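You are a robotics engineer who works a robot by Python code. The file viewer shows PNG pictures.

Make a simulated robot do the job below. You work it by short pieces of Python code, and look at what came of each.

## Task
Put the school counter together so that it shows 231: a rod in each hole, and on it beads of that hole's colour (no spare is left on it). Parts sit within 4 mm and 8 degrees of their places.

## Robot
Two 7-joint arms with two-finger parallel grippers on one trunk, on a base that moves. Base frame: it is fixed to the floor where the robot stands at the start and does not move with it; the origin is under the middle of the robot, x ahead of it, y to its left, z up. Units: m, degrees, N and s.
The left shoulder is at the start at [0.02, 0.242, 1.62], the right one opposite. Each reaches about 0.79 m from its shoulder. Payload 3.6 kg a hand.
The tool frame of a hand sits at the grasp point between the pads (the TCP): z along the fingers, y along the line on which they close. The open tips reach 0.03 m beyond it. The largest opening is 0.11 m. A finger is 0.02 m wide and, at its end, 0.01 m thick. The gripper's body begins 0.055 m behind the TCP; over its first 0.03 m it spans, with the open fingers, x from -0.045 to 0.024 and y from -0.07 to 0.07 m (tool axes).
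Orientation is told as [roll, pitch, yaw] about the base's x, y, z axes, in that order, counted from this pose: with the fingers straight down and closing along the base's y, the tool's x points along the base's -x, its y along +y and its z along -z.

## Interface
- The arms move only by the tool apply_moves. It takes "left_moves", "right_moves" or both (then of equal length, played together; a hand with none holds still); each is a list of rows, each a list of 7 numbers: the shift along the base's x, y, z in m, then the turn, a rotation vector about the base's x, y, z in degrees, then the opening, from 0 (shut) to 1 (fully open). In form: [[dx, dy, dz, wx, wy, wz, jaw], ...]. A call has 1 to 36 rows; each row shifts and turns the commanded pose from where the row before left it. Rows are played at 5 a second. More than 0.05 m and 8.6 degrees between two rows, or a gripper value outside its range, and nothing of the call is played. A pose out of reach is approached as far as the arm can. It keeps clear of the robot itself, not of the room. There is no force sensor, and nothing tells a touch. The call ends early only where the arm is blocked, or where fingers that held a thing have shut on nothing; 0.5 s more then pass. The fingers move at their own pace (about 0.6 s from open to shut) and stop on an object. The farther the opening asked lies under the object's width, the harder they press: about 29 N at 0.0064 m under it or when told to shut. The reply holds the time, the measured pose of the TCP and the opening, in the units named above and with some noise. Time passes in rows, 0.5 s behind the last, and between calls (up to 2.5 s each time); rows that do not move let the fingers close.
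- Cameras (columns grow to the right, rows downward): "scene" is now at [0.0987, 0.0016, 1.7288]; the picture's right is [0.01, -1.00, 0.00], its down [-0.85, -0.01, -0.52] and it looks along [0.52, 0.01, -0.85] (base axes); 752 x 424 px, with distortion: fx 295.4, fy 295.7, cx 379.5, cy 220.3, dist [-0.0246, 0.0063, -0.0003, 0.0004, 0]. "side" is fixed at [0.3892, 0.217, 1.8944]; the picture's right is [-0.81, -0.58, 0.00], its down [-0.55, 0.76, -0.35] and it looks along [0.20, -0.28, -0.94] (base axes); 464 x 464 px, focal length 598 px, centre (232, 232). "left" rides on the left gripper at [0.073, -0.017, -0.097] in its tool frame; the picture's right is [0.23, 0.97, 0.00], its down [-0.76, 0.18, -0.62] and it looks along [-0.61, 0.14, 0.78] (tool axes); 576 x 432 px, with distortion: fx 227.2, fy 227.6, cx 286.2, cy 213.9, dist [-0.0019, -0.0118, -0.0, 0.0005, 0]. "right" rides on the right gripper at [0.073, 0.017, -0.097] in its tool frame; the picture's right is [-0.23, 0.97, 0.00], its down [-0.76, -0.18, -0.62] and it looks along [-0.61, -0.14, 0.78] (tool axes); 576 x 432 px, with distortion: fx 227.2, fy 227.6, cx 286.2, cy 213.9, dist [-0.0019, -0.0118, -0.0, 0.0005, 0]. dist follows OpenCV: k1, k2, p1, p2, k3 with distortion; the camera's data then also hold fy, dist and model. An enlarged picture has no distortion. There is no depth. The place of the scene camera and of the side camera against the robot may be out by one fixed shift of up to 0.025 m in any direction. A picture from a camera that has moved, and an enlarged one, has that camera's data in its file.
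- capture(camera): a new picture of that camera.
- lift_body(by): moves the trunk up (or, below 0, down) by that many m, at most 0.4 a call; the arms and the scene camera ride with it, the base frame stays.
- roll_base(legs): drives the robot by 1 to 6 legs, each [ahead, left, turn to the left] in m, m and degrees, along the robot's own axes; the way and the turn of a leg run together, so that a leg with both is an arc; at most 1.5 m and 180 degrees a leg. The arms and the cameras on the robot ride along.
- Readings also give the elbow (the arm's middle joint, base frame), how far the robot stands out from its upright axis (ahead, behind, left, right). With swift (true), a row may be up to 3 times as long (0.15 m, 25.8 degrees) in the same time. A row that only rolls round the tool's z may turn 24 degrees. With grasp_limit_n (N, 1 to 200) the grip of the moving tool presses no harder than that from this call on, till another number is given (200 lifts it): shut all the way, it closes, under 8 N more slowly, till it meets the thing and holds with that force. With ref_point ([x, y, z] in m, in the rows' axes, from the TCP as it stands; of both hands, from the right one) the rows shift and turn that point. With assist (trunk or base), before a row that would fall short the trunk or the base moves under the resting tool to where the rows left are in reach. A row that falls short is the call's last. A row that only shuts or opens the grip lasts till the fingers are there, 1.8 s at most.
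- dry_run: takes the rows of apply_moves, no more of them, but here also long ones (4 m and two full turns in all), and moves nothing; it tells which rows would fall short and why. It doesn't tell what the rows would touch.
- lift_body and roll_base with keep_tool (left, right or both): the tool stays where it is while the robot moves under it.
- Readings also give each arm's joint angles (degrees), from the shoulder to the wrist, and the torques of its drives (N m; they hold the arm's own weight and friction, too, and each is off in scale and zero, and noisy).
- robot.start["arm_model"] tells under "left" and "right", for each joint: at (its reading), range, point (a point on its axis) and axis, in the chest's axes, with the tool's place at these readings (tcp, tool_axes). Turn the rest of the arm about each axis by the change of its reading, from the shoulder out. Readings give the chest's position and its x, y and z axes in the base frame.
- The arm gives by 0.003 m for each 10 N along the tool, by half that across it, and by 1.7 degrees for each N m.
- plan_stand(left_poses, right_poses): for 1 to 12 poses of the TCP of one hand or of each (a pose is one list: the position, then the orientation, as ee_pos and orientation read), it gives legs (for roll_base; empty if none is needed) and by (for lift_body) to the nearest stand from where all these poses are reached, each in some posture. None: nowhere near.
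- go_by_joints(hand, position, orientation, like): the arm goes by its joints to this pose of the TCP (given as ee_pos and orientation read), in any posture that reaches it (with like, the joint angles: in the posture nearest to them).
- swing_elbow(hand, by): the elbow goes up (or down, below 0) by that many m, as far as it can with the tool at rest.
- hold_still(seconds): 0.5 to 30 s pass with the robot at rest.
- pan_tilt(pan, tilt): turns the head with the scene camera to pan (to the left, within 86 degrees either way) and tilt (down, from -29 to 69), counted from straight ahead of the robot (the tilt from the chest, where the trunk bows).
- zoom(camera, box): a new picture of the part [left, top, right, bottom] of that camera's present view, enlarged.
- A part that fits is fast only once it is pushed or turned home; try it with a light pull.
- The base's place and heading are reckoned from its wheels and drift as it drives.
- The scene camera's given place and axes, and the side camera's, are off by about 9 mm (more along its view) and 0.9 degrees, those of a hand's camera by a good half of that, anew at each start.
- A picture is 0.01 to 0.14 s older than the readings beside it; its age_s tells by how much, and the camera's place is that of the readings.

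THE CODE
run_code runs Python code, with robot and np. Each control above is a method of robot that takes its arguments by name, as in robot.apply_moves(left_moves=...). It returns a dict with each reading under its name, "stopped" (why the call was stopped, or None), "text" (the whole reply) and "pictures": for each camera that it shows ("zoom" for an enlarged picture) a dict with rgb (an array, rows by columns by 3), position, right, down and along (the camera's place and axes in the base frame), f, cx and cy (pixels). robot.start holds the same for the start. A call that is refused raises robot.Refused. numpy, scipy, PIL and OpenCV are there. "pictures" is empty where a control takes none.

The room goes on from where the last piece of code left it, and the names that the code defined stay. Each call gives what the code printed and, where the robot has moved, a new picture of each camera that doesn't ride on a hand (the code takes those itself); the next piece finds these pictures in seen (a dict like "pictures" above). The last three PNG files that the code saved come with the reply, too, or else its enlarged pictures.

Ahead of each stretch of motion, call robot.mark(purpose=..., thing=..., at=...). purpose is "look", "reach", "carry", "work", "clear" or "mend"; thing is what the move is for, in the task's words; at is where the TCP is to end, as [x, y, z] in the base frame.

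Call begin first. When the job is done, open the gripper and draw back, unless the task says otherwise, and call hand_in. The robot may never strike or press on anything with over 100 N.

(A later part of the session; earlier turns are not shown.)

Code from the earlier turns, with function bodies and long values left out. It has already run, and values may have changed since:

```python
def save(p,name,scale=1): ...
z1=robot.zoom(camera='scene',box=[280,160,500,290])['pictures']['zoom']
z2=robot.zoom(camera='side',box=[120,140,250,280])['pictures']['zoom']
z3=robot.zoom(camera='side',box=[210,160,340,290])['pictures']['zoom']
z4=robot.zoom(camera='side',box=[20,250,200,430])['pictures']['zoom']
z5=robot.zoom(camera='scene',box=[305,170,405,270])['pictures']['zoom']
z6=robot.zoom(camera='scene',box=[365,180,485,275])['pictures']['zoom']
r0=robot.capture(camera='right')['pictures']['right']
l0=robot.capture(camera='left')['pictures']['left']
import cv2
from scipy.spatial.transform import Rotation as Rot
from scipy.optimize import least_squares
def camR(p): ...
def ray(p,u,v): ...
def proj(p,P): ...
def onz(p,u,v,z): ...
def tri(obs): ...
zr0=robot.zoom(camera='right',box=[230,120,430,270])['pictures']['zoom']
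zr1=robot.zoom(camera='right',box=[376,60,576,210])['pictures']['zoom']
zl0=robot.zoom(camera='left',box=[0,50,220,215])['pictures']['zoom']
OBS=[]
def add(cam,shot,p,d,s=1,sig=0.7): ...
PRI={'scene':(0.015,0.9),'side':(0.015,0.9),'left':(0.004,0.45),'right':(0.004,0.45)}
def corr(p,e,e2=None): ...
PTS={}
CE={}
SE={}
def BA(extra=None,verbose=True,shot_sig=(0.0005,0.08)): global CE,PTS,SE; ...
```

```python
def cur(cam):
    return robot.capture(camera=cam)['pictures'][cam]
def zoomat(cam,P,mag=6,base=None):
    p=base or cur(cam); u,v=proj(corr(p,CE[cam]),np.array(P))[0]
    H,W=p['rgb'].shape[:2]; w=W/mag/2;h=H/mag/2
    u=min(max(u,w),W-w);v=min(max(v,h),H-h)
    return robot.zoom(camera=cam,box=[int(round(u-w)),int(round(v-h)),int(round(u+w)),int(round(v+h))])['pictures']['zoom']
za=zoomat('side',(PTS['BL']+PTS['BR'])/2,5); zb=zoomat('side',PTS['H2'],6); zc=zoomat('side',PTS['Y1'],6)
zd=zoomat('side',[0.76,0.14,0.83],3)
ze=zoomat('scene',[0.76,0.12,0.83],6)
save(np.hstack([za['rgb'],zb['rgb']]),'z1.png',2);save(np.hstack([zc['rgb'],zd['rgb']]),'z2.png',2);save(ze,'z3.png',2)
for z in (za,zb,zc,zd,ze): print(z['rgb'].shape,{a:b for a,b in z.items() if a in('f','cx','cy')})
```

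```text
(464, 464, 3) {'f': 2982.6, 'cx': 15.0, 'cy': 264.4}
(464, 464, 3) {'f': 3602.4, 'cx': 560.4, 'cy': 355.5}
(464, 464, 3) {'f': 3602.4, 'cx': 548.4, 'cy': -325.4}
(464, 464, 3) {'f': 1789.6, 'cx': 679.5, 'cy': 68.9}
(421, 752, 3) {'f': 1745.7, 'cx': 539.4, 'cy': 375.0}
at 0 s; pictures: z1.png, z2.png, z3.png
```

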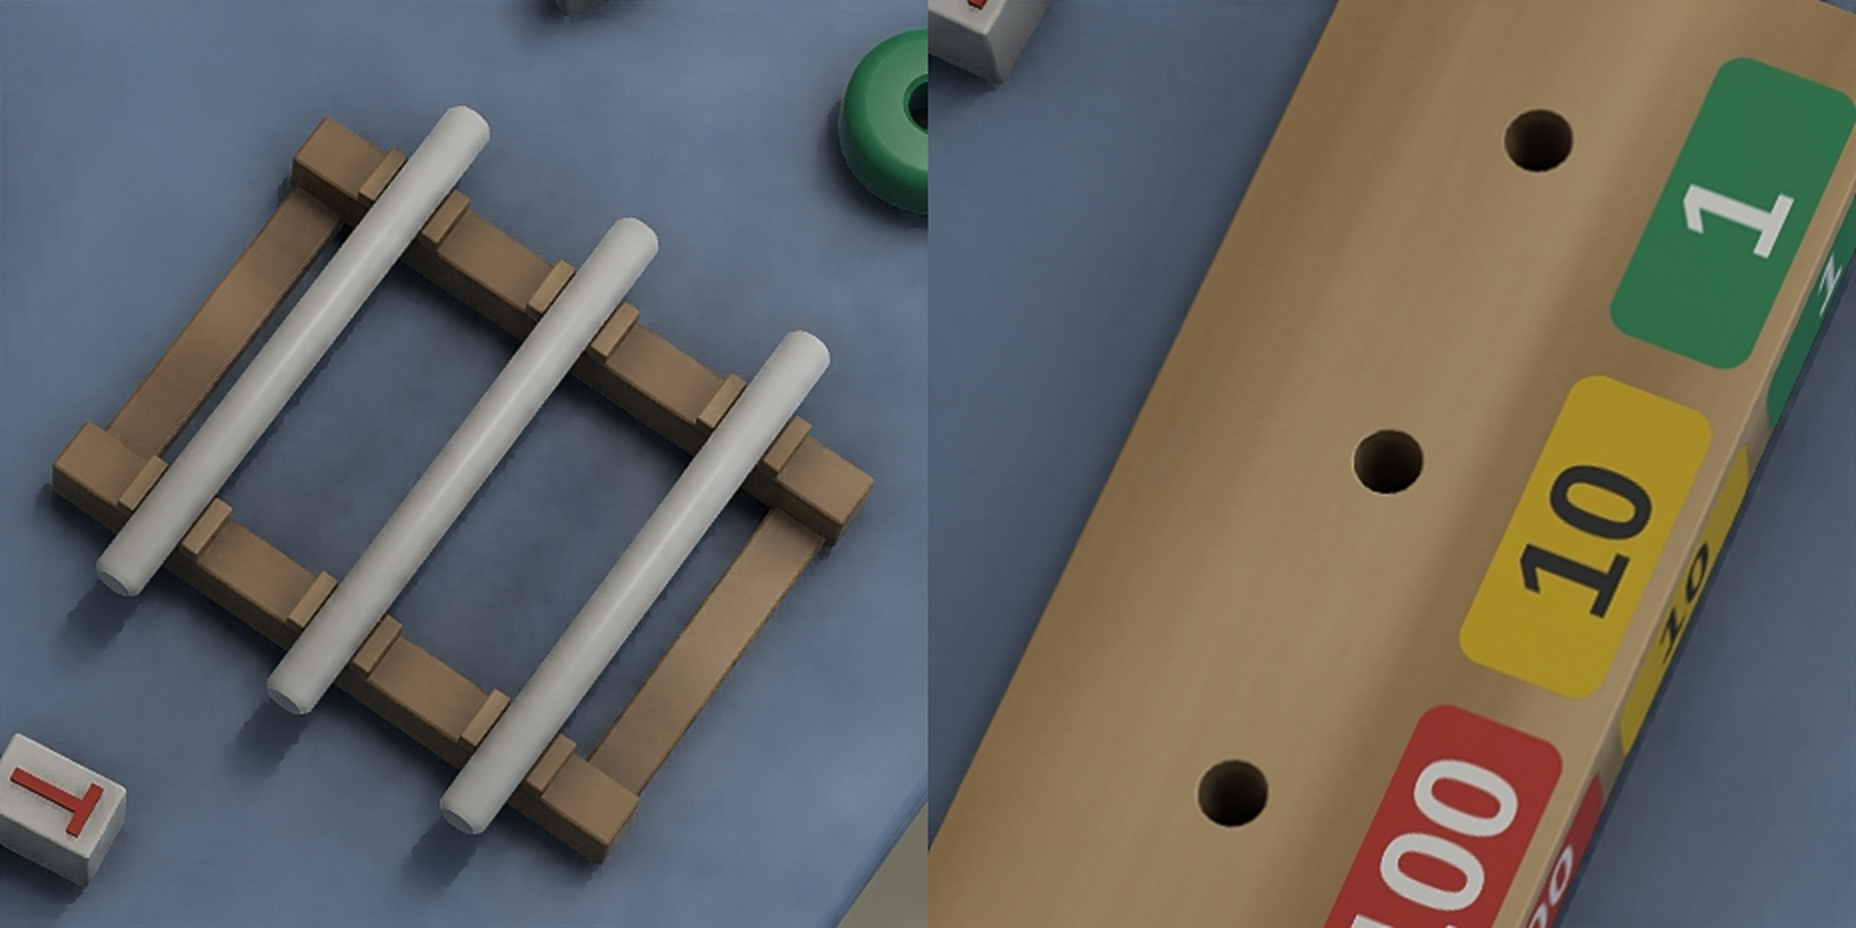

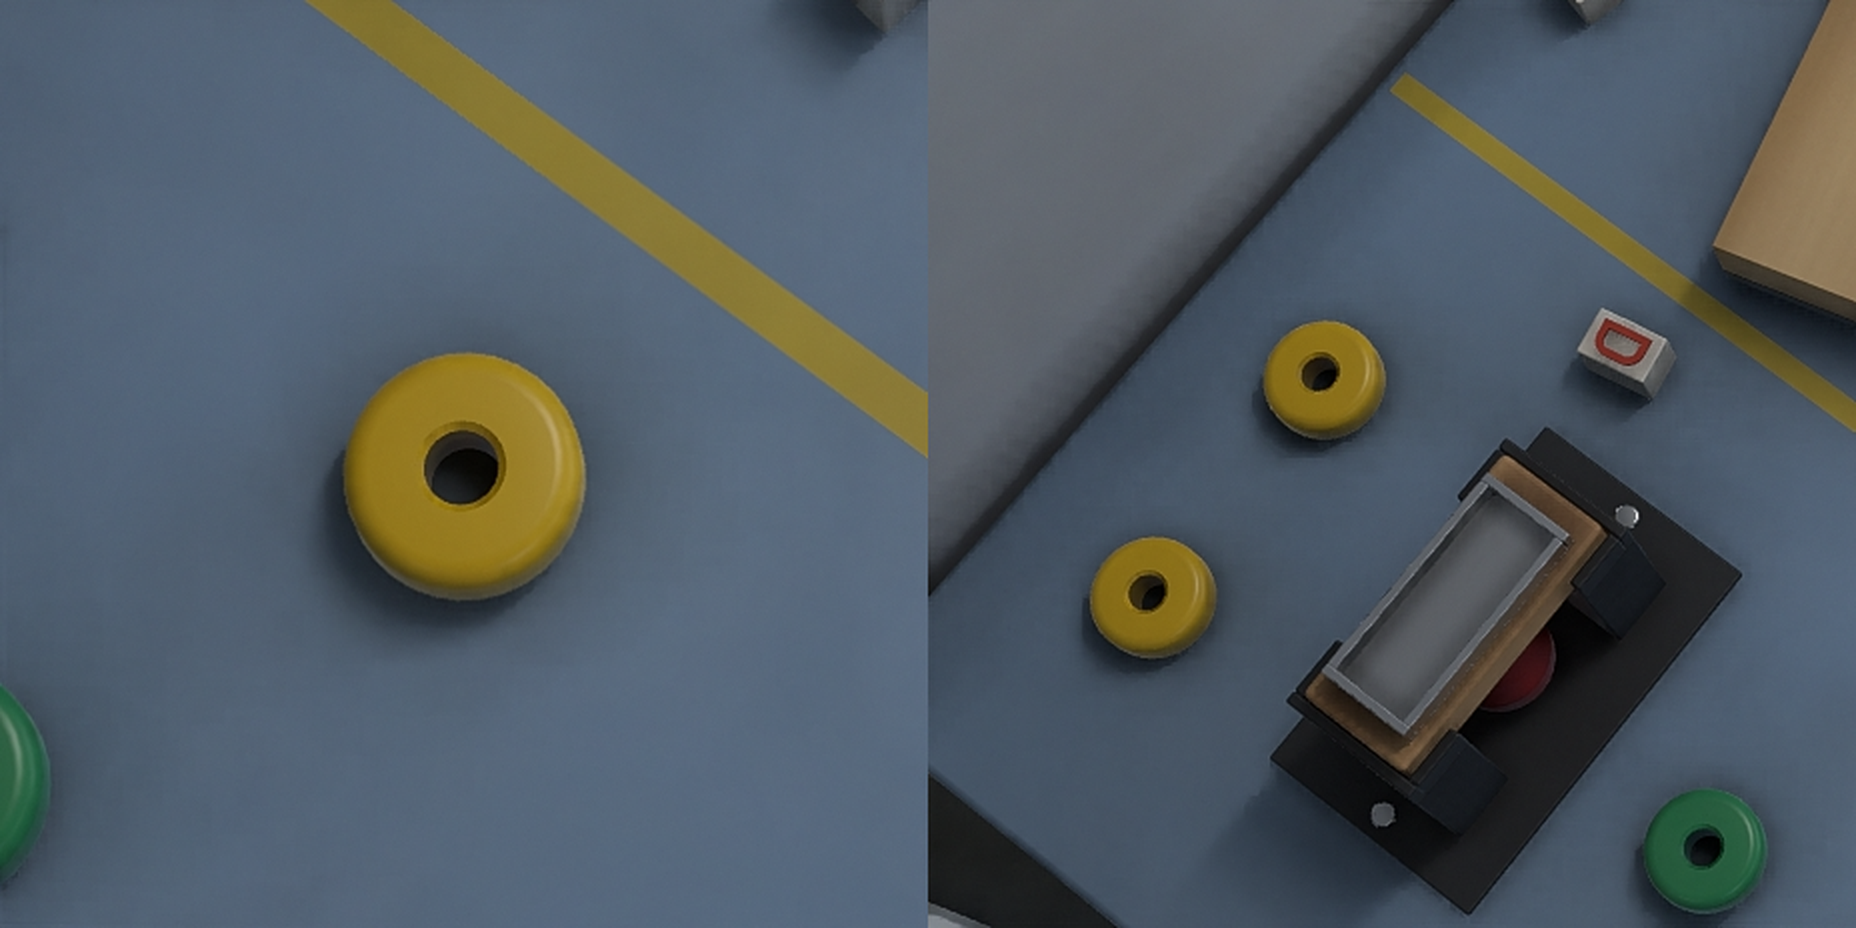

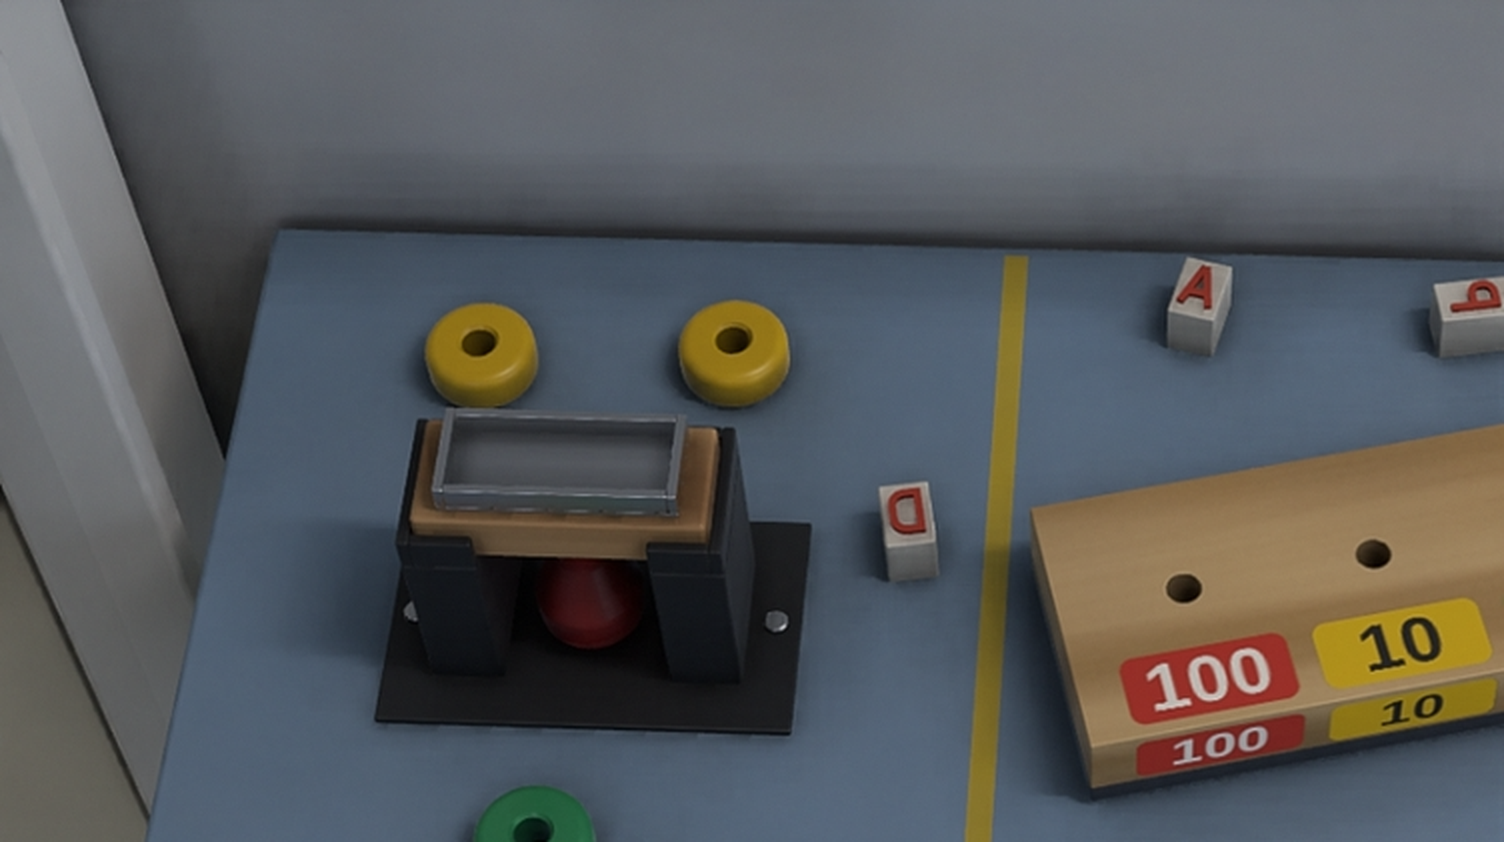

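```python
C=lambda cam,p,s=None: corr(p,CE[cam],SE.get(s))
a,b,c,d,e=C('side',za),C('side',zb),C('side',zc),C('side',zd),C('scene',ze)
print('tray BR',tri([(d,(1487-928)/2,474/2),(e,686/2,416/2)]))
print('tray FR',tri([(d,(1573-928)/2,537/2),(e,677/2,497/2)]))
print('tray BL',tri([(d,(1323-928)/2,671/2),(e,444/2,409/2)]))
print('post BR',tri([(d,(1505-928)/2,440/2),(e,735/2,428/2)]))
print('D top',tri([(d,(1602-928)/2,309/2),(e,929/2,482/2)]),tri([(d,(1639-928)/2,380/2),(e,884/2,547/2)]))
print('table back',onz(e,280/2,230/2,0.8033),onz(e,1400/2,260/2,0.8033))
print('A top',onz(e,1200/2,290/2,0.828))
print('bead dia',np.linalg.norm(onz(c,344/2,477/2,0.812)-onz(c,585/2,477/2,0.812)),'bore',np.linalg.norm(onz(c,423/2,467/2,0.819)-onz(c,507/2,467/2,0.819)),np.linalg.norm(onz(c,425/2,467/2,0.819)-onz(c,499/2,467/2,0.819)))
print('hole',np.linalg.norm(onz(b,(1354-928)/2,461/2,0.8376)-onz(b,(1423-928)/2,461/2,0.8376)))
for uv in [(327,117),(293,156),(873,481),(840,526),(92,422),(53,467),(639,800),(604,848)]: print('rail',onz(a,uv[0]/2,uv[1]/2,0.819))
# rectified top view of rack
def rectify(p,x0,x1,y0,y1,z,res=0.0002):
    xs=np.arange(x1,x0,-res);ys=np.arange(y1,y0,-res)
    X,Y=np.meshgrid(xs,ys,indexing='ij');uv=proj(p,np.c_[X.ravel(),Y.ravel(),np.full(X.size,z)])-0.5
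    return cv2.remap(p['rgb'],uv[:,0].reshape(X.shape).astype('f4'),uv[:,1].reshape(X.shape).astype('f4'),cv2.INTER_CUBIC),xs,ys
im,xs,ys=rectify(a,0.47,0.62,-0.24,-0.09,0.824); save(im,'z1.png')
for y in(-0.15,-0.168,-0.19):
    col=im[:,np.argmin(abs(ys-y))].astype(int); m=(abs(col[:,0]-col[:,2])<14)&(col[:,0]>70)
    from scipy import ndimage as ndi
    l,n=ndi.label(m); print(y,[(round(xs[l==i].mean(),4),round((l==i).sum()*0.2,1)) for i in range(1,n+1) if (l==i).sum()>20])
R0=np.diag([-1.,1,-1])
def ori2R(o): return Rot.from_euler('xyz',o,degrees=True).as_matrix()@R0
def R2ori(R): return Rot.from_matrix(R@R0).as_euler('xyz',degrees=True)
def TR(tilt,yaw): return ori2R([0,-tilt,yaw])   # tilt>0: fingers lean toward heading 'yaw', camera underneath
print(TR(45,0),TR(-45,-90))
def pose(P,R,off=0.018): return list(np.array(P)-R[:,2]*off)+list(R2ori(R))
ps=[pose([0.505,-0.178,0.824],TR(-45,-90)),pose([0.585,-0.178,0.824],TR(-45,-90)),pose(PTS['H1']+[0,0,0.01],TR(45,14)),pose(PTS['H3']+[0,0,0.01],TR(45,14)),pose(PTS['H3']+[0,0,0.13],TR(45,14)),
 pose(PTS['R1'],TR(35,30)),pose(PTS['G2'],TR(35,0)),pose(PTS['R3'],TR(35,0)),pose(PTS['Y1'],TR(35,30))]
print(robot.plan_stand(right_poses=ps))
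print(robot.plan_stand(right_poses=ps+[pose(PTS['Y3'],TR(35,60))]))
```

```text
tray BR (array([0.715 , 0.1306, 0.8914]), [0.0002739826021776921, 0.00027398260217768216])
tray FR (array([0.6825, 0.1302, 0.8951]), [0.0007789785049183533, 0.0007789785049183664])
tray BL (array([0.7141, 0.2017, 0.8937]), [0.00025540054495141676, 0.00025540054495147243])
post BR (array([0.7227, 0.1182, 0.8758]), [0.0004160422448243028, 0.0004160422448244291])
D top (array([0.7434, 0.0632, 0.8223]), [0.00033378353203594285, 0.0003337835320359774]) (array([0.719 , 0.075 , 0.8217]), [0.0007437166162514901, 0.0007437166162512849])
table back [0.8565 0.2914 0.8033] [ 0.8547 -0.0888  0.8033]
A top [ 0.8195 -0.0215  0.828 ]
bead dia 0.03624488857663407 bore 0.012557069618966655 0.011062076090580688
hole 0.010846913222247765
rail [ 0.6086 -0.2136  0.819 ]
rail [ 0.6092 -0.2028  0.819 ]
rail [ 0.4802 -0.2131  0.819 ]
rail [ 0.4802 -0.2016  0.819 ]
rail [ 0.6083 -0.1343  0.819 ]
rail [ 0.6089 -0.1223  0.819 ]
rail [ 0.4806 -0.1332  0.819 ]
rail [ 0.4807 -0.1215  0.819 ]
-0.15 [(np.float64(0.5846), np.float64(10.2)), (np.float64(0.5449), np.float64(10.4)), (np.float64(0.505), np.float64(10.2))]
-0.168 [(np.float64(0.5846), np.float64(10.2)), (np.float64(0.5448), np.float64(10.6)), (np.float64(0.505), np.float64(10.2))]
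-0.19 [(np.float64(0.5845), np.float64(10.4)), (np.float64(0.5447), np.float64(10.4)), (np.float64(0.5048), np.float64(10.2))]
[[-0.7071  0.      0.7071]
 [ 0.      1.      0.    ]
 [-0.7071  0.     -0.7071]] [[-0.      1.     -0.    ]
 [ 0.7071  0.      0.7071]
 [ 0.7071  0.     -0.7071]]
{'stopped': None, 'text': 'legs: []\nby: -0.6', 'legs': [], 'by': -0.6, 'pictures': {}}
{'stopped': None, 'text': 'legs: [[0.225, 0.075, 0.0], [0.0, 0.0, 15.0]]\nby: -0.4', 'legs': [[0.225, 0.075, 0.0], [0.0, 0.0, 15.0]], 'by': -0.4, 'pictures': {}}
at 0 s; pictures: scene, side, z1.png
```

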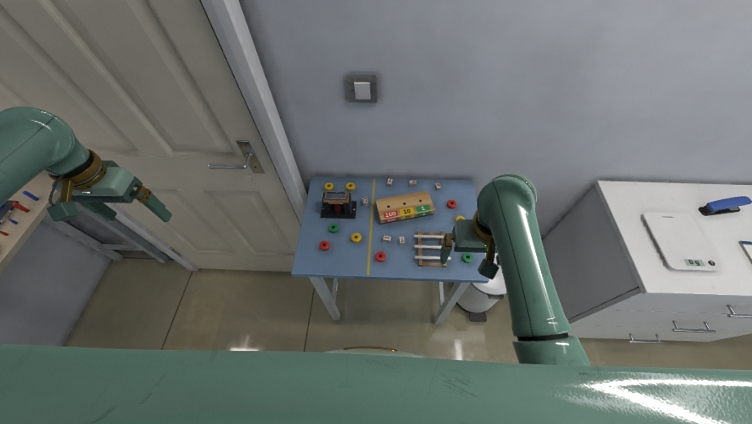

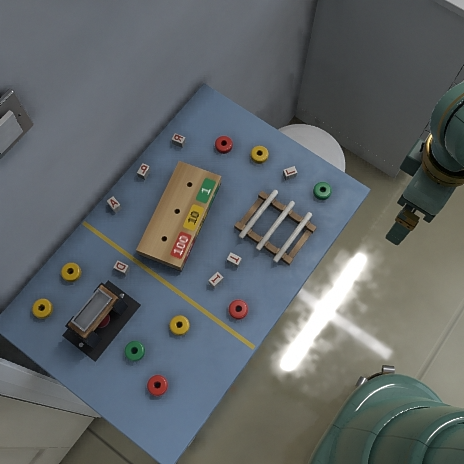

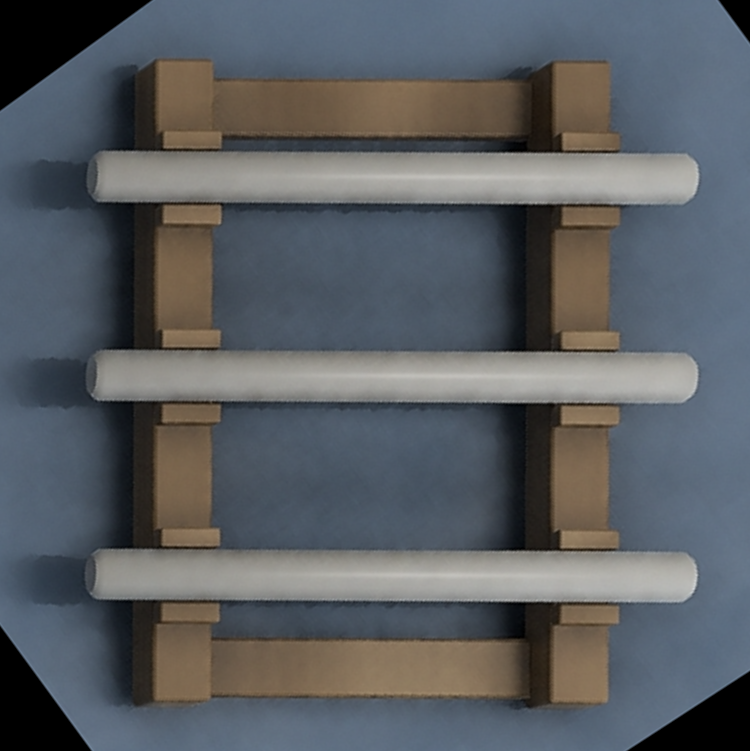

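```python
t1=robot.zoom(camera='side',box=[290,290,464,464])['pictures']['zoom']
t2=robot.zoom(camera='scene',box=[270,255,500,385])['pictures']['zoom']
save(t1,'z1.png',2);save(t2,'z2.png',2)
for z in (1.5,1.3,1.1,0.9):
    for x in (0.78,0.85,0.92,1.0):
        print(z,x,robot.plan_stand(right_poses=[[x,-0.242,z,0,-90,0]])['text'].replace('\n',' '))
print(robot.dry_run(right_moves=[[0.35,0.1,-0.28,0,-45,0,1]])['text'])
```

```text
1.5 0.78 legs: [[0.15, 0.0, 0.0]] by: 0.0
1.5 0.85 legs: [[0.225, 0.0, 0.0]] by: 0.0
1.5 0.92 legs: [[0.225, 0.0, 0.0]] by: -0.1
1.5 1.0 legs: [[0.3, 0.0, 0.0]] by: -0.1
1.3 0.78 legs: [[0.15, 0.0, 0.0]] by: -0.1
1.3 0.85 legs: [[0.225, 0.0, 0.0]] by: -0.1
1.3 0.92 legs: [[0.3, 0.0, 0.0]] by: -0.1
1.3 1.0 legs: [[0.3, 0.0, 0.0]] by: -0.3
1.1 0.78 legs: [[0.075, 0.0, 0.0]] by: -0.4
1.1 0.85 legs: [[0.15, 0.0, 0.0]] by: -0.4
1.1 0.92 legs: [[0.15, 0.0, 0.0]] by: -0.5
1.1 1.0 legs: [[0.3, 0.0, 0.0]] by: -0.4
0.9 0.78 legs: [] by: -0.6
0.9 0.85 legs: [] by: -0.7
0.9 0.92 legs: [[0.075, 0.0, 0.0]] by: -0.7
0.9 1.0 legs: [[0.3, 0.0, 0.0]] by: -0.5
right hand would fall short: row 1 (row 1: the arm is stretched; short by 0.254 m and 24.0 degrees; the last pose is in reach with the trunk moved by -0.45 m; with assist the robot looks for a place from which the rows are in reach)
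at 0 s; pictures: scene, side, z1.png, z2.png
```

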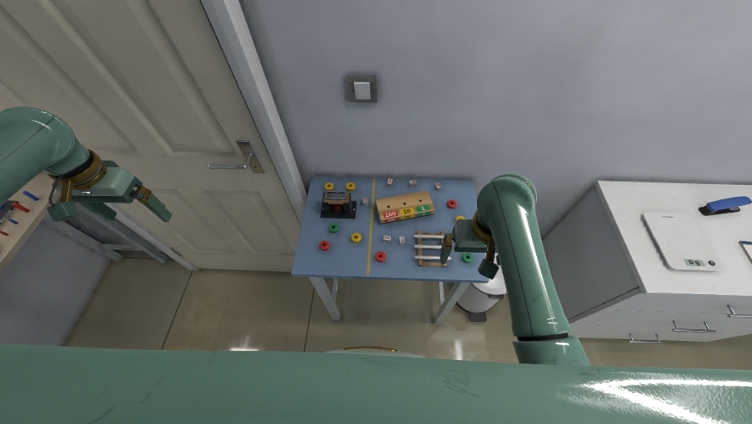

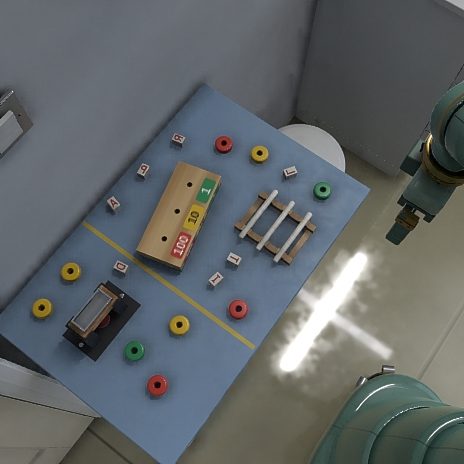

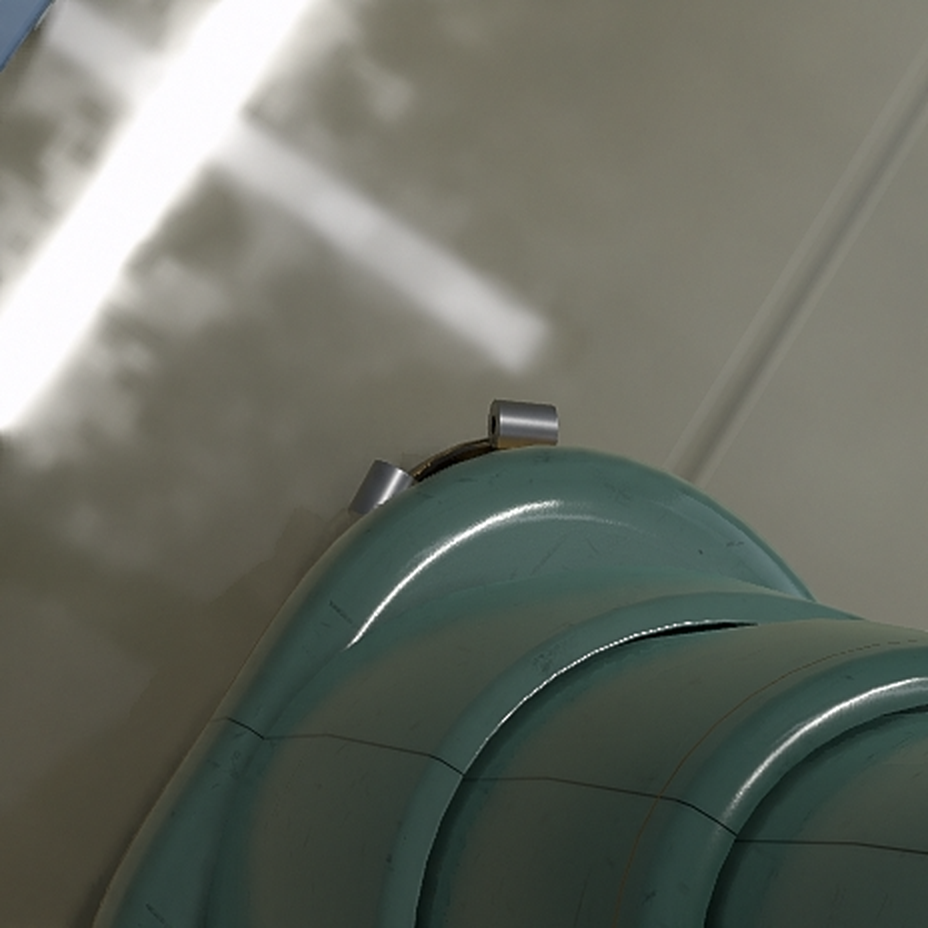

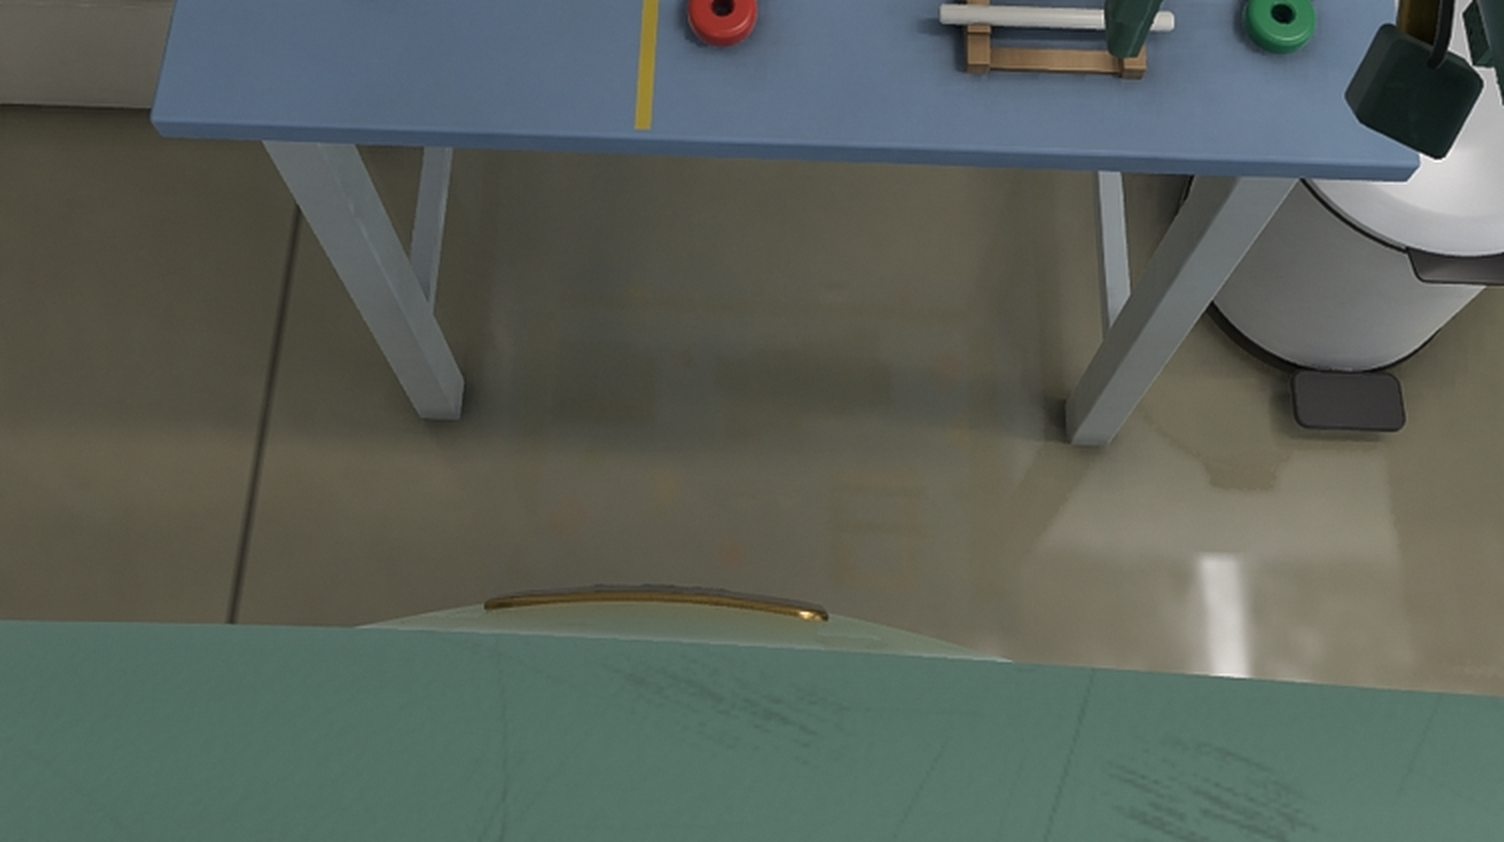

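```python
q=C('side',t1)
for uv in [(218,718),(230,718),(263,738),(433,757),(464,776),(690,803),(738,834),(925,853)]:
    o,dd=ray(q,uv[0]/2,uv[1]/2); print(o+dd*(0-o[1])/dd[1])
print('wheel',onz(q,525/2,420/2,0.08),onz(q,365/2,485/2,0.08))
q=C('scene',t2); print('legs',onz(q,440/2,418/2,0),onz(q,1088/2,444/2,0))
AM=robot.start['arm_model']
def FK(h,qd,jac=False):
    m=AM[h]; R=np.eye(3); t=np.zeros(3); ax=[];pt=[]
    for i in range(7):
        a=np.array(m['axis'][i]);a=a/np.linalg.norm(a); p=np.array(m['point'][i])
        ax.append(R@a);pt.append(R@p+t)
        Ri=cv2.Rodrigues(a*np.radians(qd[i]-m['at'][i]))[0]
        t=R@(p-Ri@p)+t; R=R@Ri
    P=R@np.array(m['tcp'])+t; T=R@np.array(m['tool_axes']).T
    if jac:
        ax=np.array(ax);pt=np.array(pt)
        return P,T,np.vstack([np.cross(ax,P-pt).T,ax.T]),pt
    return P,T
def IK(h,P,T,q0,it=60,null=0.15):
    q=np.array(q0,float); lo,hi=np.array(AM[h]['range']).T; mid=(lo+hi)/2; w=(hi-lo)/2
    for k in range(it):
        p,R,J,pt=FK(h,q,True); e=np.r_[P-p,0.3*Rot.from_matrix(T@R.T).as_rotvec()]; J[3:]*=0.3
        Jp=J.T@np.linalg.inv(J@J.T+1e-4*np.eye(6))
        g=-((q-mid)/w)**5*null*(k<it-15)
        dq=Jp@e+(np.eye(7)-Jp@J)@g; dq*=min(1,0.3/(abs(dq).max()+1e-9))
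        q=np.clip(q+np.degrees(dq),lo+1,hi-1)
    p,R,J,pt=FK(h,q,True)
    return q,np.linalg.norm(P-p),np.degrees(Rot.from_matrix(T@R.T).magnitude()),pt
def test(h,chest,seq,q0=None):
    q=np.array(AM[h]['at'] if q0 is None else q0);chest=np.array(chest)
    for n,P,R in seq:
        P=np.array(P)-R[:,2]*0.018-chest; p0,Ra=FK(h,q); rv=Rot.from_matrix(R@Ra.T).as_rotvec()
        for s in np.linspace(0,1,7)[1:]:
            q,ep,er,pt=IK(h,p0+(P-p0)*s,Rot.from_rotvec(rv*s).as_matrix()@Ra,q,it=25 if s<1 else 50)
        print(' ',n,np.round(q),round(ep*1000,1),round(er,1),'elbow',np.round(pt[3]+chest,2))
up=lambda z:np.array([0,0,z])
seqR=[('rodC',[0.505,-0.178,0.824],TR(-45,-90)),('H1hi',PTS['H1']+up(.12),TR(45,20)),('H1',PTS['H1']+up(.04),TR(45,20)),('rodA',[0.585,-0.178,0.824],TR(-45,-90)),('H3',PTS['H3']+up(.04),TR(45,14)),
('R1',PTS['R1'],TR(35,20)),('H1b',PTS['H1']+up(.01),TR(35,20)),('R3',PTS['R3'],TR(35,0)),('Y1',PTS['Y1'],TR(35,25)),('G2',PTS['G2'],TR(35,0)),('Y3',PTS['Y3'],TR(35,70))]
seqL=[('Y3',PTS['Y3']-up(.008),TR(0,0)),('Y3',PTS['Y3']-up(.008),TR(10,0)),('Y3b',PTS['Y3']-up(.008),TR(20,-70)),('Y2',PTS['Y2']-up(.008),TR(35,-55)),('H2',PTS['H2']+up(.04),TR(35,-20)),('Y1',PTS['Y1'],TR(35,-10))]
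for ch in ([0.18,0,1.2],[0.2,0.05,1.2],[0.2,0.1,1.17]):
    print(ch); test('right',ch,seqR); test('left',ch,seqL)
```

```text
[0.1982 0.     0.2518]
[0.1965 0.     0.2778]
[0.1802 0.     0.2898]
[0.1533 0.     0.5434]
[0.1407 0.     0.5504]
[0.1174 0.     0.7791]
[0.101  0.     0.7837]
[0.0907 0.     0.9229]
wheel [ 0.1254 -0.2575  0.08  ] [ 0.1792 -0.1745  0.08  ]
legs [0.4806 0.257  0.    ] [ 0.4778 -0.3144  0.    ]
[0.18, 0, 1.2]
  rodC [  8.  49. -29. 110. 108. -79. 138.] 0.0 0.0 elbow [ 0.25 -0.47  0.99]
  H1hi [ 56.  22. -68. 106.  53. -93.  81.] 0.0 0.0 elbow [ 0.45 -0.33  1.04]
  H1 [ 46.  20. -68.  99.  39. -81.  74.] 0.0 0.0 elbow [ 0.43 -0.33  1.  ]
  rodA [ 29.  47. -45.  93. 116. -77. 132.] 0.0 0.0 elbow [ 0.33 -0.45  1.01]
  H3 [ 45.  34. -63. 101.  43. -74.  70.] 0.0 0.0 elbow [ 0.4  -0.4   1.02]
  R1 [  20.   17.  -68.  119.   32. -108.   85.] 0.0 0.0 elbow [ 0.31 -0.3   0.92]
  H1b [ 44.  15. -62.  91.  48. -87.  67.] 0.0 0.0 elbow [ 0.42 -0.3   0.99]
  R3 [ 38.  39. -53.  91.  49. -75.  66.] 0.0 0.0 elbow [ 0.37 -0.42  1.01]
  Y1 [ 35.   4. -72.  97.  37. -97.  80.] 0.0 0.0 elbow [ 0.39 -0.23  0.95]
  G2 [  6.  66. -48. 134.  33. -77.  91.] 0.0 0.0 elbow [ 0.23 -0.52  1.06]
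  Y3 [ 61. -15. -60.  20.  85. -59. -31.] 63.2 2.8 elbow [ 0.46 -0.14  1.07]
  Y3 [ 67.  -3. -47.  20.  67. -95.  47.] 32.9 4.0 elbow [0.49 0.21 1.1 ]
  Y3 [ 69.  -6. -53.  11.  67. -78.  39.] 2.1 0.2 elbow [0.49 0.18 1.1 ]
  Y3b [ 70.  -3. -36.   5.  75. -77. -49.] 8.4 0.7 elbow [0.5  0.21 1.11]
  Y2 [ 169.  146.  133.    3.  163. -163. -150.] 831.9 102.1 elbow [0.17 0.4  0.93]
  H2 [ 169.  146.  134.    3.  163. -163. -163.] 878.1 133.2 elbow [0.17 0.4  0.93]
  Y1 [ 169.  146.  143.    3.  163. -163. -145.] 649.2 128.3 elbow [0.17 0.4  0.93]
[0.2, 0.05, 1.2]
  rodC [ -1.  56. -21. 111. 115. -78. 130.] 0.0 0.0 elbow [ 0.24 -0.44  1.02]
  H1hi [ 51.  30. -63. 115.  54. -94.  78.] 0.0 0.0 elbow [ 0.45 -0.33  1.03]
  H1 [ 41.  29. -64. 108.  40. -81.  72.] 0.0 0.0 elbow [ 0.42 -0.32  0.99]
  rodA [ 24.  54. -42.  94. 122. -77. 126.] 0.0 0.0 elbow [ 0.32 -0.43  1.03]
  H3 [ 39.  42. -57. 107.  44. -71.  65.] 0.0 0.0 elbow [ 0.39 -0.38  1.02]
  R1 [  14.   25.  -64.  128.   31. -105.   82.] 0.0 0.0 elbow [ 0.3  -0.3   0.92]
  H1b [ 38.  23. -57. 101.  49. -89.  65.] 0.0 0.0 elbow [ 0.41 -0.29  0.98]
  R3 [ 33.  46. -47.  95.  51. -71.  61.] 0.0 0.0 elbow [ 0.36 -0.4   1.01]
  Y1 [ 28.  12. -67. 108.  36. -99.  77.] 0.0 0.0 elbow [ 0.38 -0.23  0.93]
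  G2 [ -2.  79. -45. 134.  26. -63.  93.] 0.0 0.0 elbow [ 0.24 -0.49  1.12]
  Y3 [ 67. -19. -50.   3.  90. -59. -48.] 20.1 0.7 elbow [ 0.49 -0.07  1.1 ]
  Y3 [ 71. -13. -50.   4.  67. -87.  43.] 25.0 3.0 elbow [0.51 0.2  1.12]
  Y3 [ 65.  -5. -61.  25.  71. -84.  53.] 0.0 0.0 elbow [0.51 0.24 1.08]
  Y3b [ 63.   1. -53.  26.  86. -80. -32.] 0.0 0.0 elbow [0.51 0.27 1.08]
  Y2 [ 47.  22. -43.  57.  85. -71. -22.] 0.0 0.0 elbow [0.45 0.39 1.01]
  H2 [ 56.  -7. -73.  71.  49. -88.  78.] 0.0 0.0 elbow [0.48 0.23 1.03]
  Y1 [  28.   22.  -68.  116.   38. -107.   96.] 0.0 0.0 elbow [0.37 0.38 0.94]
[0.2, 0.1, 1.17]
  rodC [ -4.  65. -16. 110. 126. -78. 124.] 0.0 0.0 elbow [ 0.24 -0.42  1.03]
  H1hi [ 52.  38. -57. 120.  62. -93.  75.] 0.0 0.0 elbow [ 0.43 -0.32  1.02]
  H1 [ 43.  38. -60. 114.  47. -81.  70.] 0.0 0.0 elbow [ 0.41 -0.31  0.99]
  rodA [ 27.  61. -42.  93. 132. -80. 122.] 0.0 0.0 elbow [ 0.31 -0.41  1.03]
  H3 [ 38.  50. -51. 110.  52. -69.  59.] 0.0 0.0 elbow [ 0.37 -0.37  1.01]
  R1 [  17.   36.  -62.  137.   39. -107.   85.] 0.0 0.0 elbow [ 0.31 -0.3   0.92]
  H1b [ 41.  33. -57. 107.  57. -89.  65.] 0.0 0.0 elbow [ 0.41 -0.29  0.97]
  R3 [ 36.  54. -48.  96.  59. -68.  56.] 0.0 0.0 elbow [ 0.35 -0.38  1.02]
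  Y1 [  32.   21.  -67.  118.   45. -103.   81.] 0.0 0.0 elbow [ 0.39 -0.23  0.92]
  G2 [  5.  93. -52. 134.  25. -49.  96.] 0.0 0.0 elbow [ 0.24 -0.45  1.17]
  Y3 [ 63.  -3. -55.  32.  91. -69. -31.] 0.0 0.0 elbow [ 0.5  -0.1   1.04]
  Y3 [ 74. -18. -51.   4.  69. -90.  48.] 30.8 3.8 elbow [0.5  0.22 1.11]
  Y3 [ 71. -16. -61.  11.  72. -82.  51.] 2.0 0.2 elbow [0.5  0.23 1.09]
  Y3b [ 67.  -4. -56.  24.  87. -81. -26.] 0.0 0.0 elbow [0.51 0.29 1.06]
  Y2 [ 51.  20. -50.  62.  84. -71. -12.] 0.0 0.0 elbow [0.47 0.43 1.  ]
  H2 [ 65. -15. -79.  61.  56. -85.  81.] 0.0 0.0 elbow [0.49 0.23 1.05]
  Y1 [  37.   14.  -74.  113.   46. -117.  106.] 0.0 0.0 elbow [0.41 0.39 0.93]
at 0 s; pictures: none, as the robot has not moved
```

```python
seqR=[('rodC',[0.505,-0.178,0.824],TR(-45,-90)),('H1hi',PTS['H1']+up(.12),TR(45,20)),('H1',PTS['H1']+up(.04),TR(45,20)),('rodA',[0.585,-0.178,0.824],TR(-45,-90)),('H3',PTS['H3']+up(.04),TR(45,20)),
('R1',PTS['R1'],TR(35,20)),('H1b',PTS['H1']+up(.01),TR(35,20)),('R3',PTS['R3'],TR(35,20)),('Y1',PTS['Y1'],TR(35,20)),('G2',PTS['G2'],TR(35,20)),('H2',PTS['H2']+up(.12),TR(15,20)),('Y3',PTS['Y3']-up(.008),TR(15,25))]
for ch in ([0.23,0.08,1.2],[0.24,0.08,1.2],[0.24,0.1,1.22]):
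    print(ch); test('right',ch,seqR)
g1=robot.zoom(camera='side',box=[350,130,464,250])['pictures']['zoom']
g2=robot.zoom(camera='scene',box=[40,150,190,235])['pictures']['zoom']
save(g1,'z1.png',2);save(g2,'z2.png',2)
q=C('scene',robot.start['pictures']['scene']); ql=C('left',l0); qr=C('right',r0)
print('wall/door foot',onz(q,250,270,0),onz(ql,300,135,0))
Pr=np.array(robot.start['right_ee_pos'])
for uv in [(108,712),(1102,594),(197,577),(975,457)]:
    print('rail corner',(onz(qr,uv[0]/2,uv[1]/2,Pr[2]+0.055)-Pr)@R0)
for uv in [(395,367),(418,412),(754,286),(754,342)]:
    print('tip',(onz(qr,uv[0]/2,uv[1]/2,Pr[2]-0.03)-Pr)@R0,(onz(r0,uv[0]/2,uv[1]/2,Pr[2]-0.03)-Pr)@R0)
```

```text
[0.23, 0.08, 1.2]
  rodC [-13.  60. -12. 113. 118. -77. 124.] 0.0 0.0 elbow [ 0.24 -0.43  1.03]
  H1hi [ 45.  36. -59. 124.  55. -96.  79.] 0.0 0.0 elbow [ 0.45 -0.33  1.02]
  H1 [ 36.  35. -61. 116.  40. -82.  72.] 0.0 0.0 elbow [ 0.42 -0.32  0.99]
  rodA [ 17.  60. -38.  98. 125. -75. 121.] 0.0 0.0 elbow [ 0.32 -0.42  1.04]
  H3 [ 30.  49. -49. 113.  48. -65.  53.] 0.0 0.0 elbow [ 0.38 -0.38  1.02]
  R1 [   4.   30.  -59.  135.   26. -103.   78.] 0.0 0.0 elbow [ 0.29 -0.3   0.92]
  H1b [ 31.  28. -51. 110.  49. -92.  64.] 0.0 0.0 elbow [ 0.41 -0.29  0.96]
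  R3 [ 28.  56. -44.  96.  67. -56.  27.] 0.0 0.0 elbow [ 0.36 -0.41  1.04]
  Y1 [  18.   13.  -62.  116.   31. -106.   79.] 0.0 0.0 elbow [ 0.36 -0.21  0.91]
  G2 [ -3.  94. -53. 130.   8. -29.  83.] 0.0 0.0 elbow [ 0.27 -0.47  1.2 ]
  H2 [  71.   38.  -72.  104.  100. -106.   75.] 0.0 0.0 elbow [ 0.5  -0.33  1.12]
  Y3 [ 66. -18. -73.  19.  76. -73.  34.] 0.0 0.0 elbow [ 0.52 -0.04  1.09]
[0.24, 0.08, 1.2]
  rodC [-16.  60. -10. 115. 118. -76. 123.] 0.0 0.0 elbow [ 0.24 -0.43  1.04]
  H1hi [ 45.  36. -59. 126.  55. -97.  80.] 0.0 0.0 elbow [ 0.46 -0.33  1.02]
  H1 [ 35.  36. -61. 118.  39. -83.  73.] 0.0 0.0 elbow [ 0.42 -0.32  0.99]
  rodA [ 15.  61. -37. 100. 125. -74. 121.] 0.0 0.0 elbow [ 0.33 -0.43  1.05]
  H3 [ 29.  50. -48. 115.  47. -65.  54.] 0.0 0.0 elbow [ 0.38 -0.39  1.02]
  R1 [   2.   30.  -60.  136.   25. -103.   78.] 0.0 0.0 elbow [ 0.29 -0.3   0.92]
  H1b [ 29.  28. -51. 112.  48. -93.  65.] 0.0 0.0 elbow [ 0.41 -0.29  0.96]
  R3 [ 26.  57. -43.  98.  66. -56.  28.] 0.0 0.0 elbow [ 0.36 -0.41  1.04]
  Y1 [  16.   13.  -62.  117.   30. -107.   78.] 0.0 0.0 elbow [ 0.36 -0.21  0.91]
  G2 [ -4.  96. -54. 131.   2. -29.  88.] 0.0 0.0 elbow [ 0.28 -0.47  1.21]
  H2 [  70.   39.  -72.  106.  100. -106.   77.] 0.0 0.0 elbow [ 0.51 -0.34  1.12]
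  Y3 [ 65. -12. -75.  32.  76. -77.  42.] 0.0 0.0 elbow [ 0.53 -0.07  1.08]
[0.24, 0.1, 1.22]
  rodC [-17.  57.  -7. 109. 119. -80. 119.] 0.0 0.0 elbow [ 0.24 -0.4   1.04]
  H1hi [ 37.  38. -53. 126.  51. -93.  73.] 0.0 0.0 elbow [ 0.43 -0.32  1.02]
  H1 [ 29.  37. -56. 117.  36. -78.  67.] 0.0 0.0 elbow [ 0.4  -0.31  1.  ]
  rodA [ 11.  59. -31.  95. 125. -78. 117.] 0.0 0.0 elbow [ 0.32 -0.4   1.05]
  H3 [ 22.  50. -42. 112.  47. -61.  47.] 0.0 0.0 elbow [ 0.36 -0.37  1.03]
  R1 [ -2.  33. -55. 134.  21. -94.  72.] 0.0 0.0 elbow [ 0.26 -0.29  0.94]
  H1b [ 25.  29. -48. 111.  46. -88.  59.] 0.0 0.0 elbow [ 0.4  -0.28  0.97]
  R3 [ 23.  57. -42.  94.  68. -52.  21.] 0.0 0.0 elbow [ 0.35 -0.39  1.06]
  Y1 [  12.   15.  -59.  117.   26. -100.   73.] 0.0 0.0 elbow [ 0.34 -0.2   0.92]
  G2 [ -7.  94. -54. 125.  -5. -24.  92.] 0.0 0.0 elbow [ 0.28 -0.45  1.22]
  H2 [  65.   41.  -69.  106.   97. -106.   73.] 0.0 0.0 elbow [ 0.49 -0.33  1.12]
  Y3 [ 62.  -9. -73.  34.  74. -76.  40.] 0.0 0.0 elbow [ 0.53 -0.06  1.09]
wall/door foot [0.7642 0.8316 0.    ] [0.7621 0.6735 0.    ]
rail corner [-0.0294 -0.1335 -0.055 ]
rail corner [-0.0268  0.0964 -0.055 ]
rail corner [ 0.0189 -0.0616 -0.055 ]
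rail corner [ 0.0181  0.0601 -0.055 ]
tip [ 0.0078 -0.0576  0.03  ] [ 0.0115 -0.0562  0.03  ]
tip [-0.0111 -0.0583  0.03  ] [-0.0069 -0.0567  0.03  ]
tip [0.0084 0.0574 0.03  ] [0.0128 0.0563 0.03  ]
tip [-0.0105  0.0576  0.03  ] [-0.0056  0.0566  0.03  ]
at 0 s; pictures: z1.png, z2.png
```

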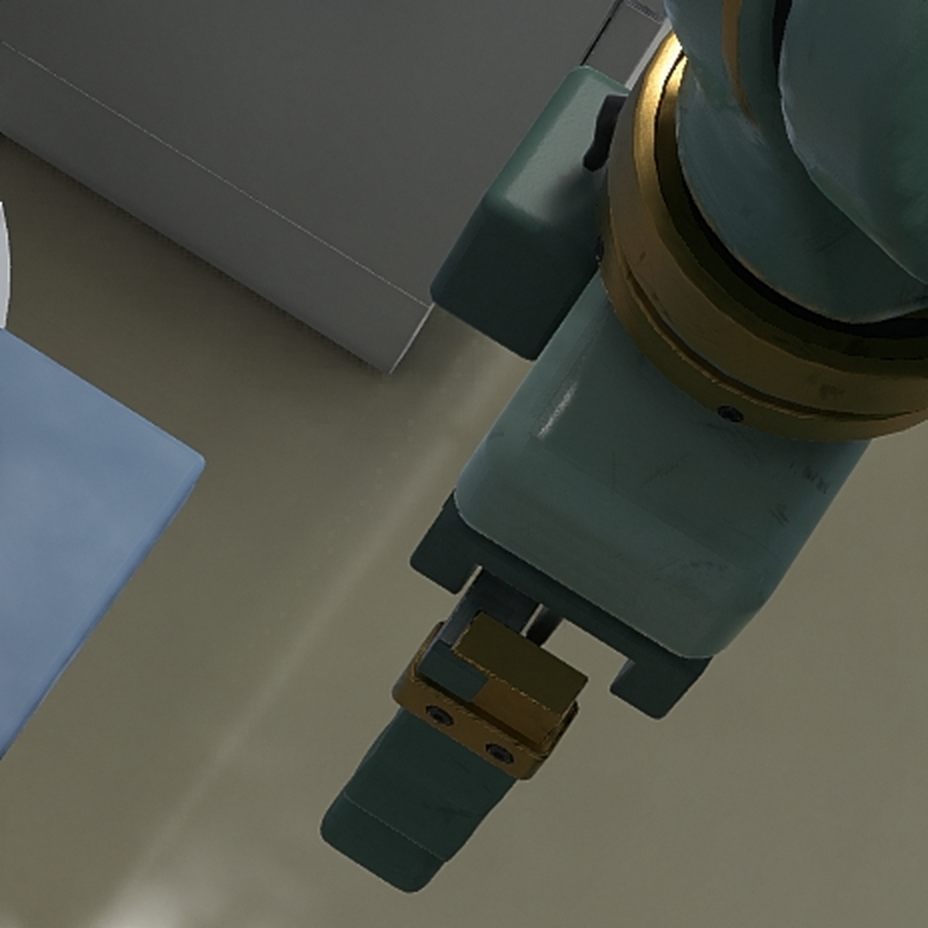

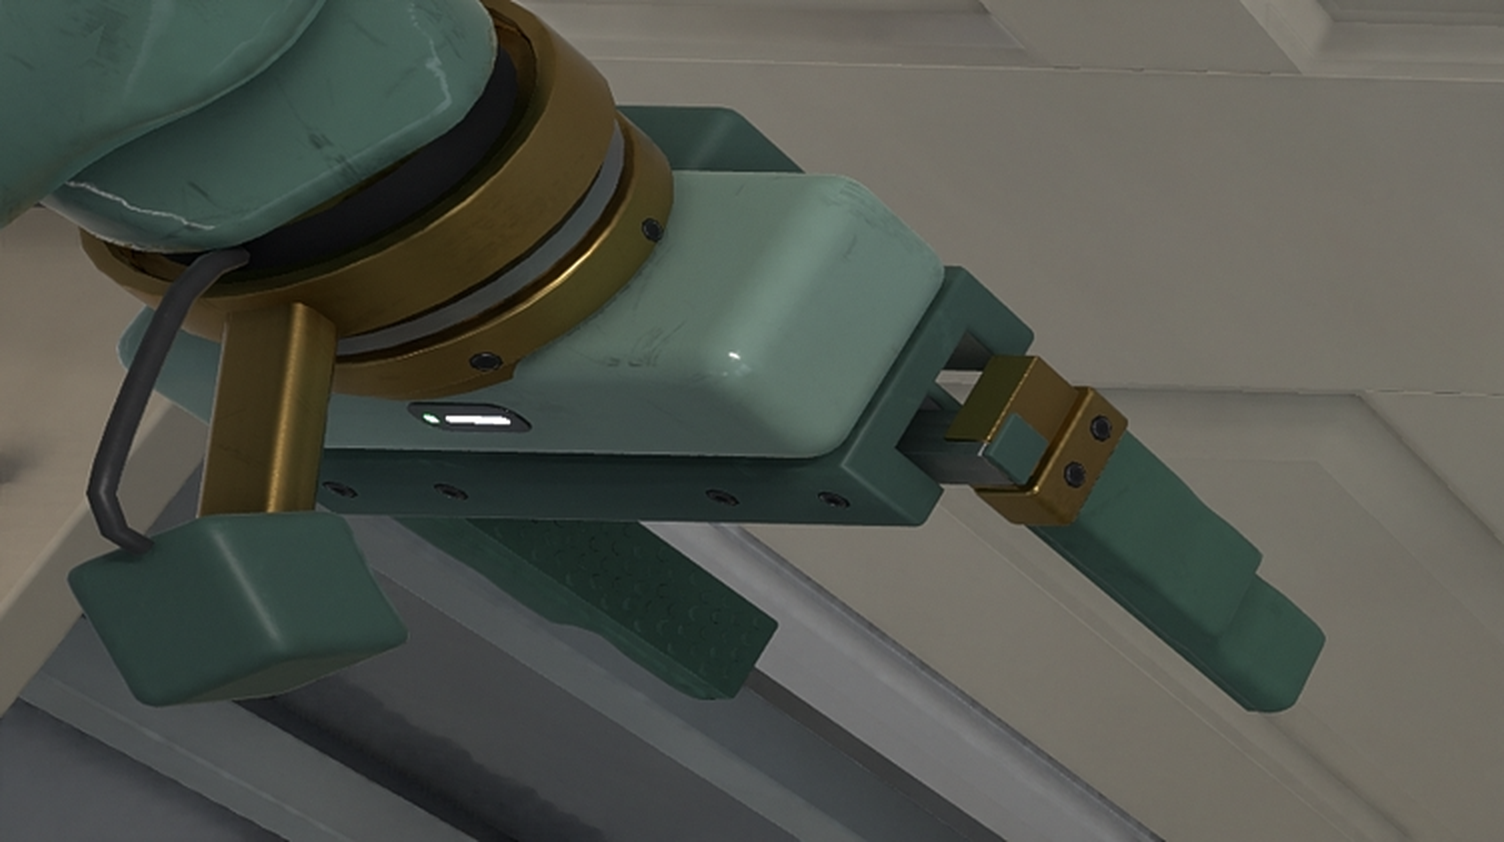

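```python
print('handle root',tri([(q,245,166),(ql,219,259)]),'end',tri([(q,208,166),(ql,277,264)]))
for ch in ([0.0,0,1.2],[0.12,0.04,1.2],[0.24,0.08,1.2]):
    test('left',ch,[('stay',[0.4,0.5,0.815-0.018],TR(0,0))])
test('right',[0,0,1.2],[('stay',[0.36,-0.198,1.005-0.018],TR(0,0))])
g1=robot.zoom(camera='scene',box=[150,60,420,300])['pictures']['zoom'];save(g1,'z1.png',2)
```

```text
handle root (array([0.7007, 0.4316, 1.0314]), [0.0006322479791951337, 0.0006322479791951692]) end (array([0.6983, 0.5501, 1.028 ]), [0.002697153496603582, 0.0026971534966036006])
  stay [ 28.  61. -37.  79.  95. -96.  36.] 0.0 0.0 elbow [0.12 0.51 1.07]
  stay [ -2.  83. -30. 110.  91. -74.  47.] 0.0 0.0 elbow [0.16 0.59 1.14]
  stay [-10. 101. -49. 132.  62. -47.  69.] 0.0 0.0 elbow [0.28 0.63 1.24]
  stay [  45.  -22.   28.  131.   -7. -163.   19.] 205.7 37.2 elbow [ 0.25 -0.14  1.01]
at 0 s; pictures: z1.png
```

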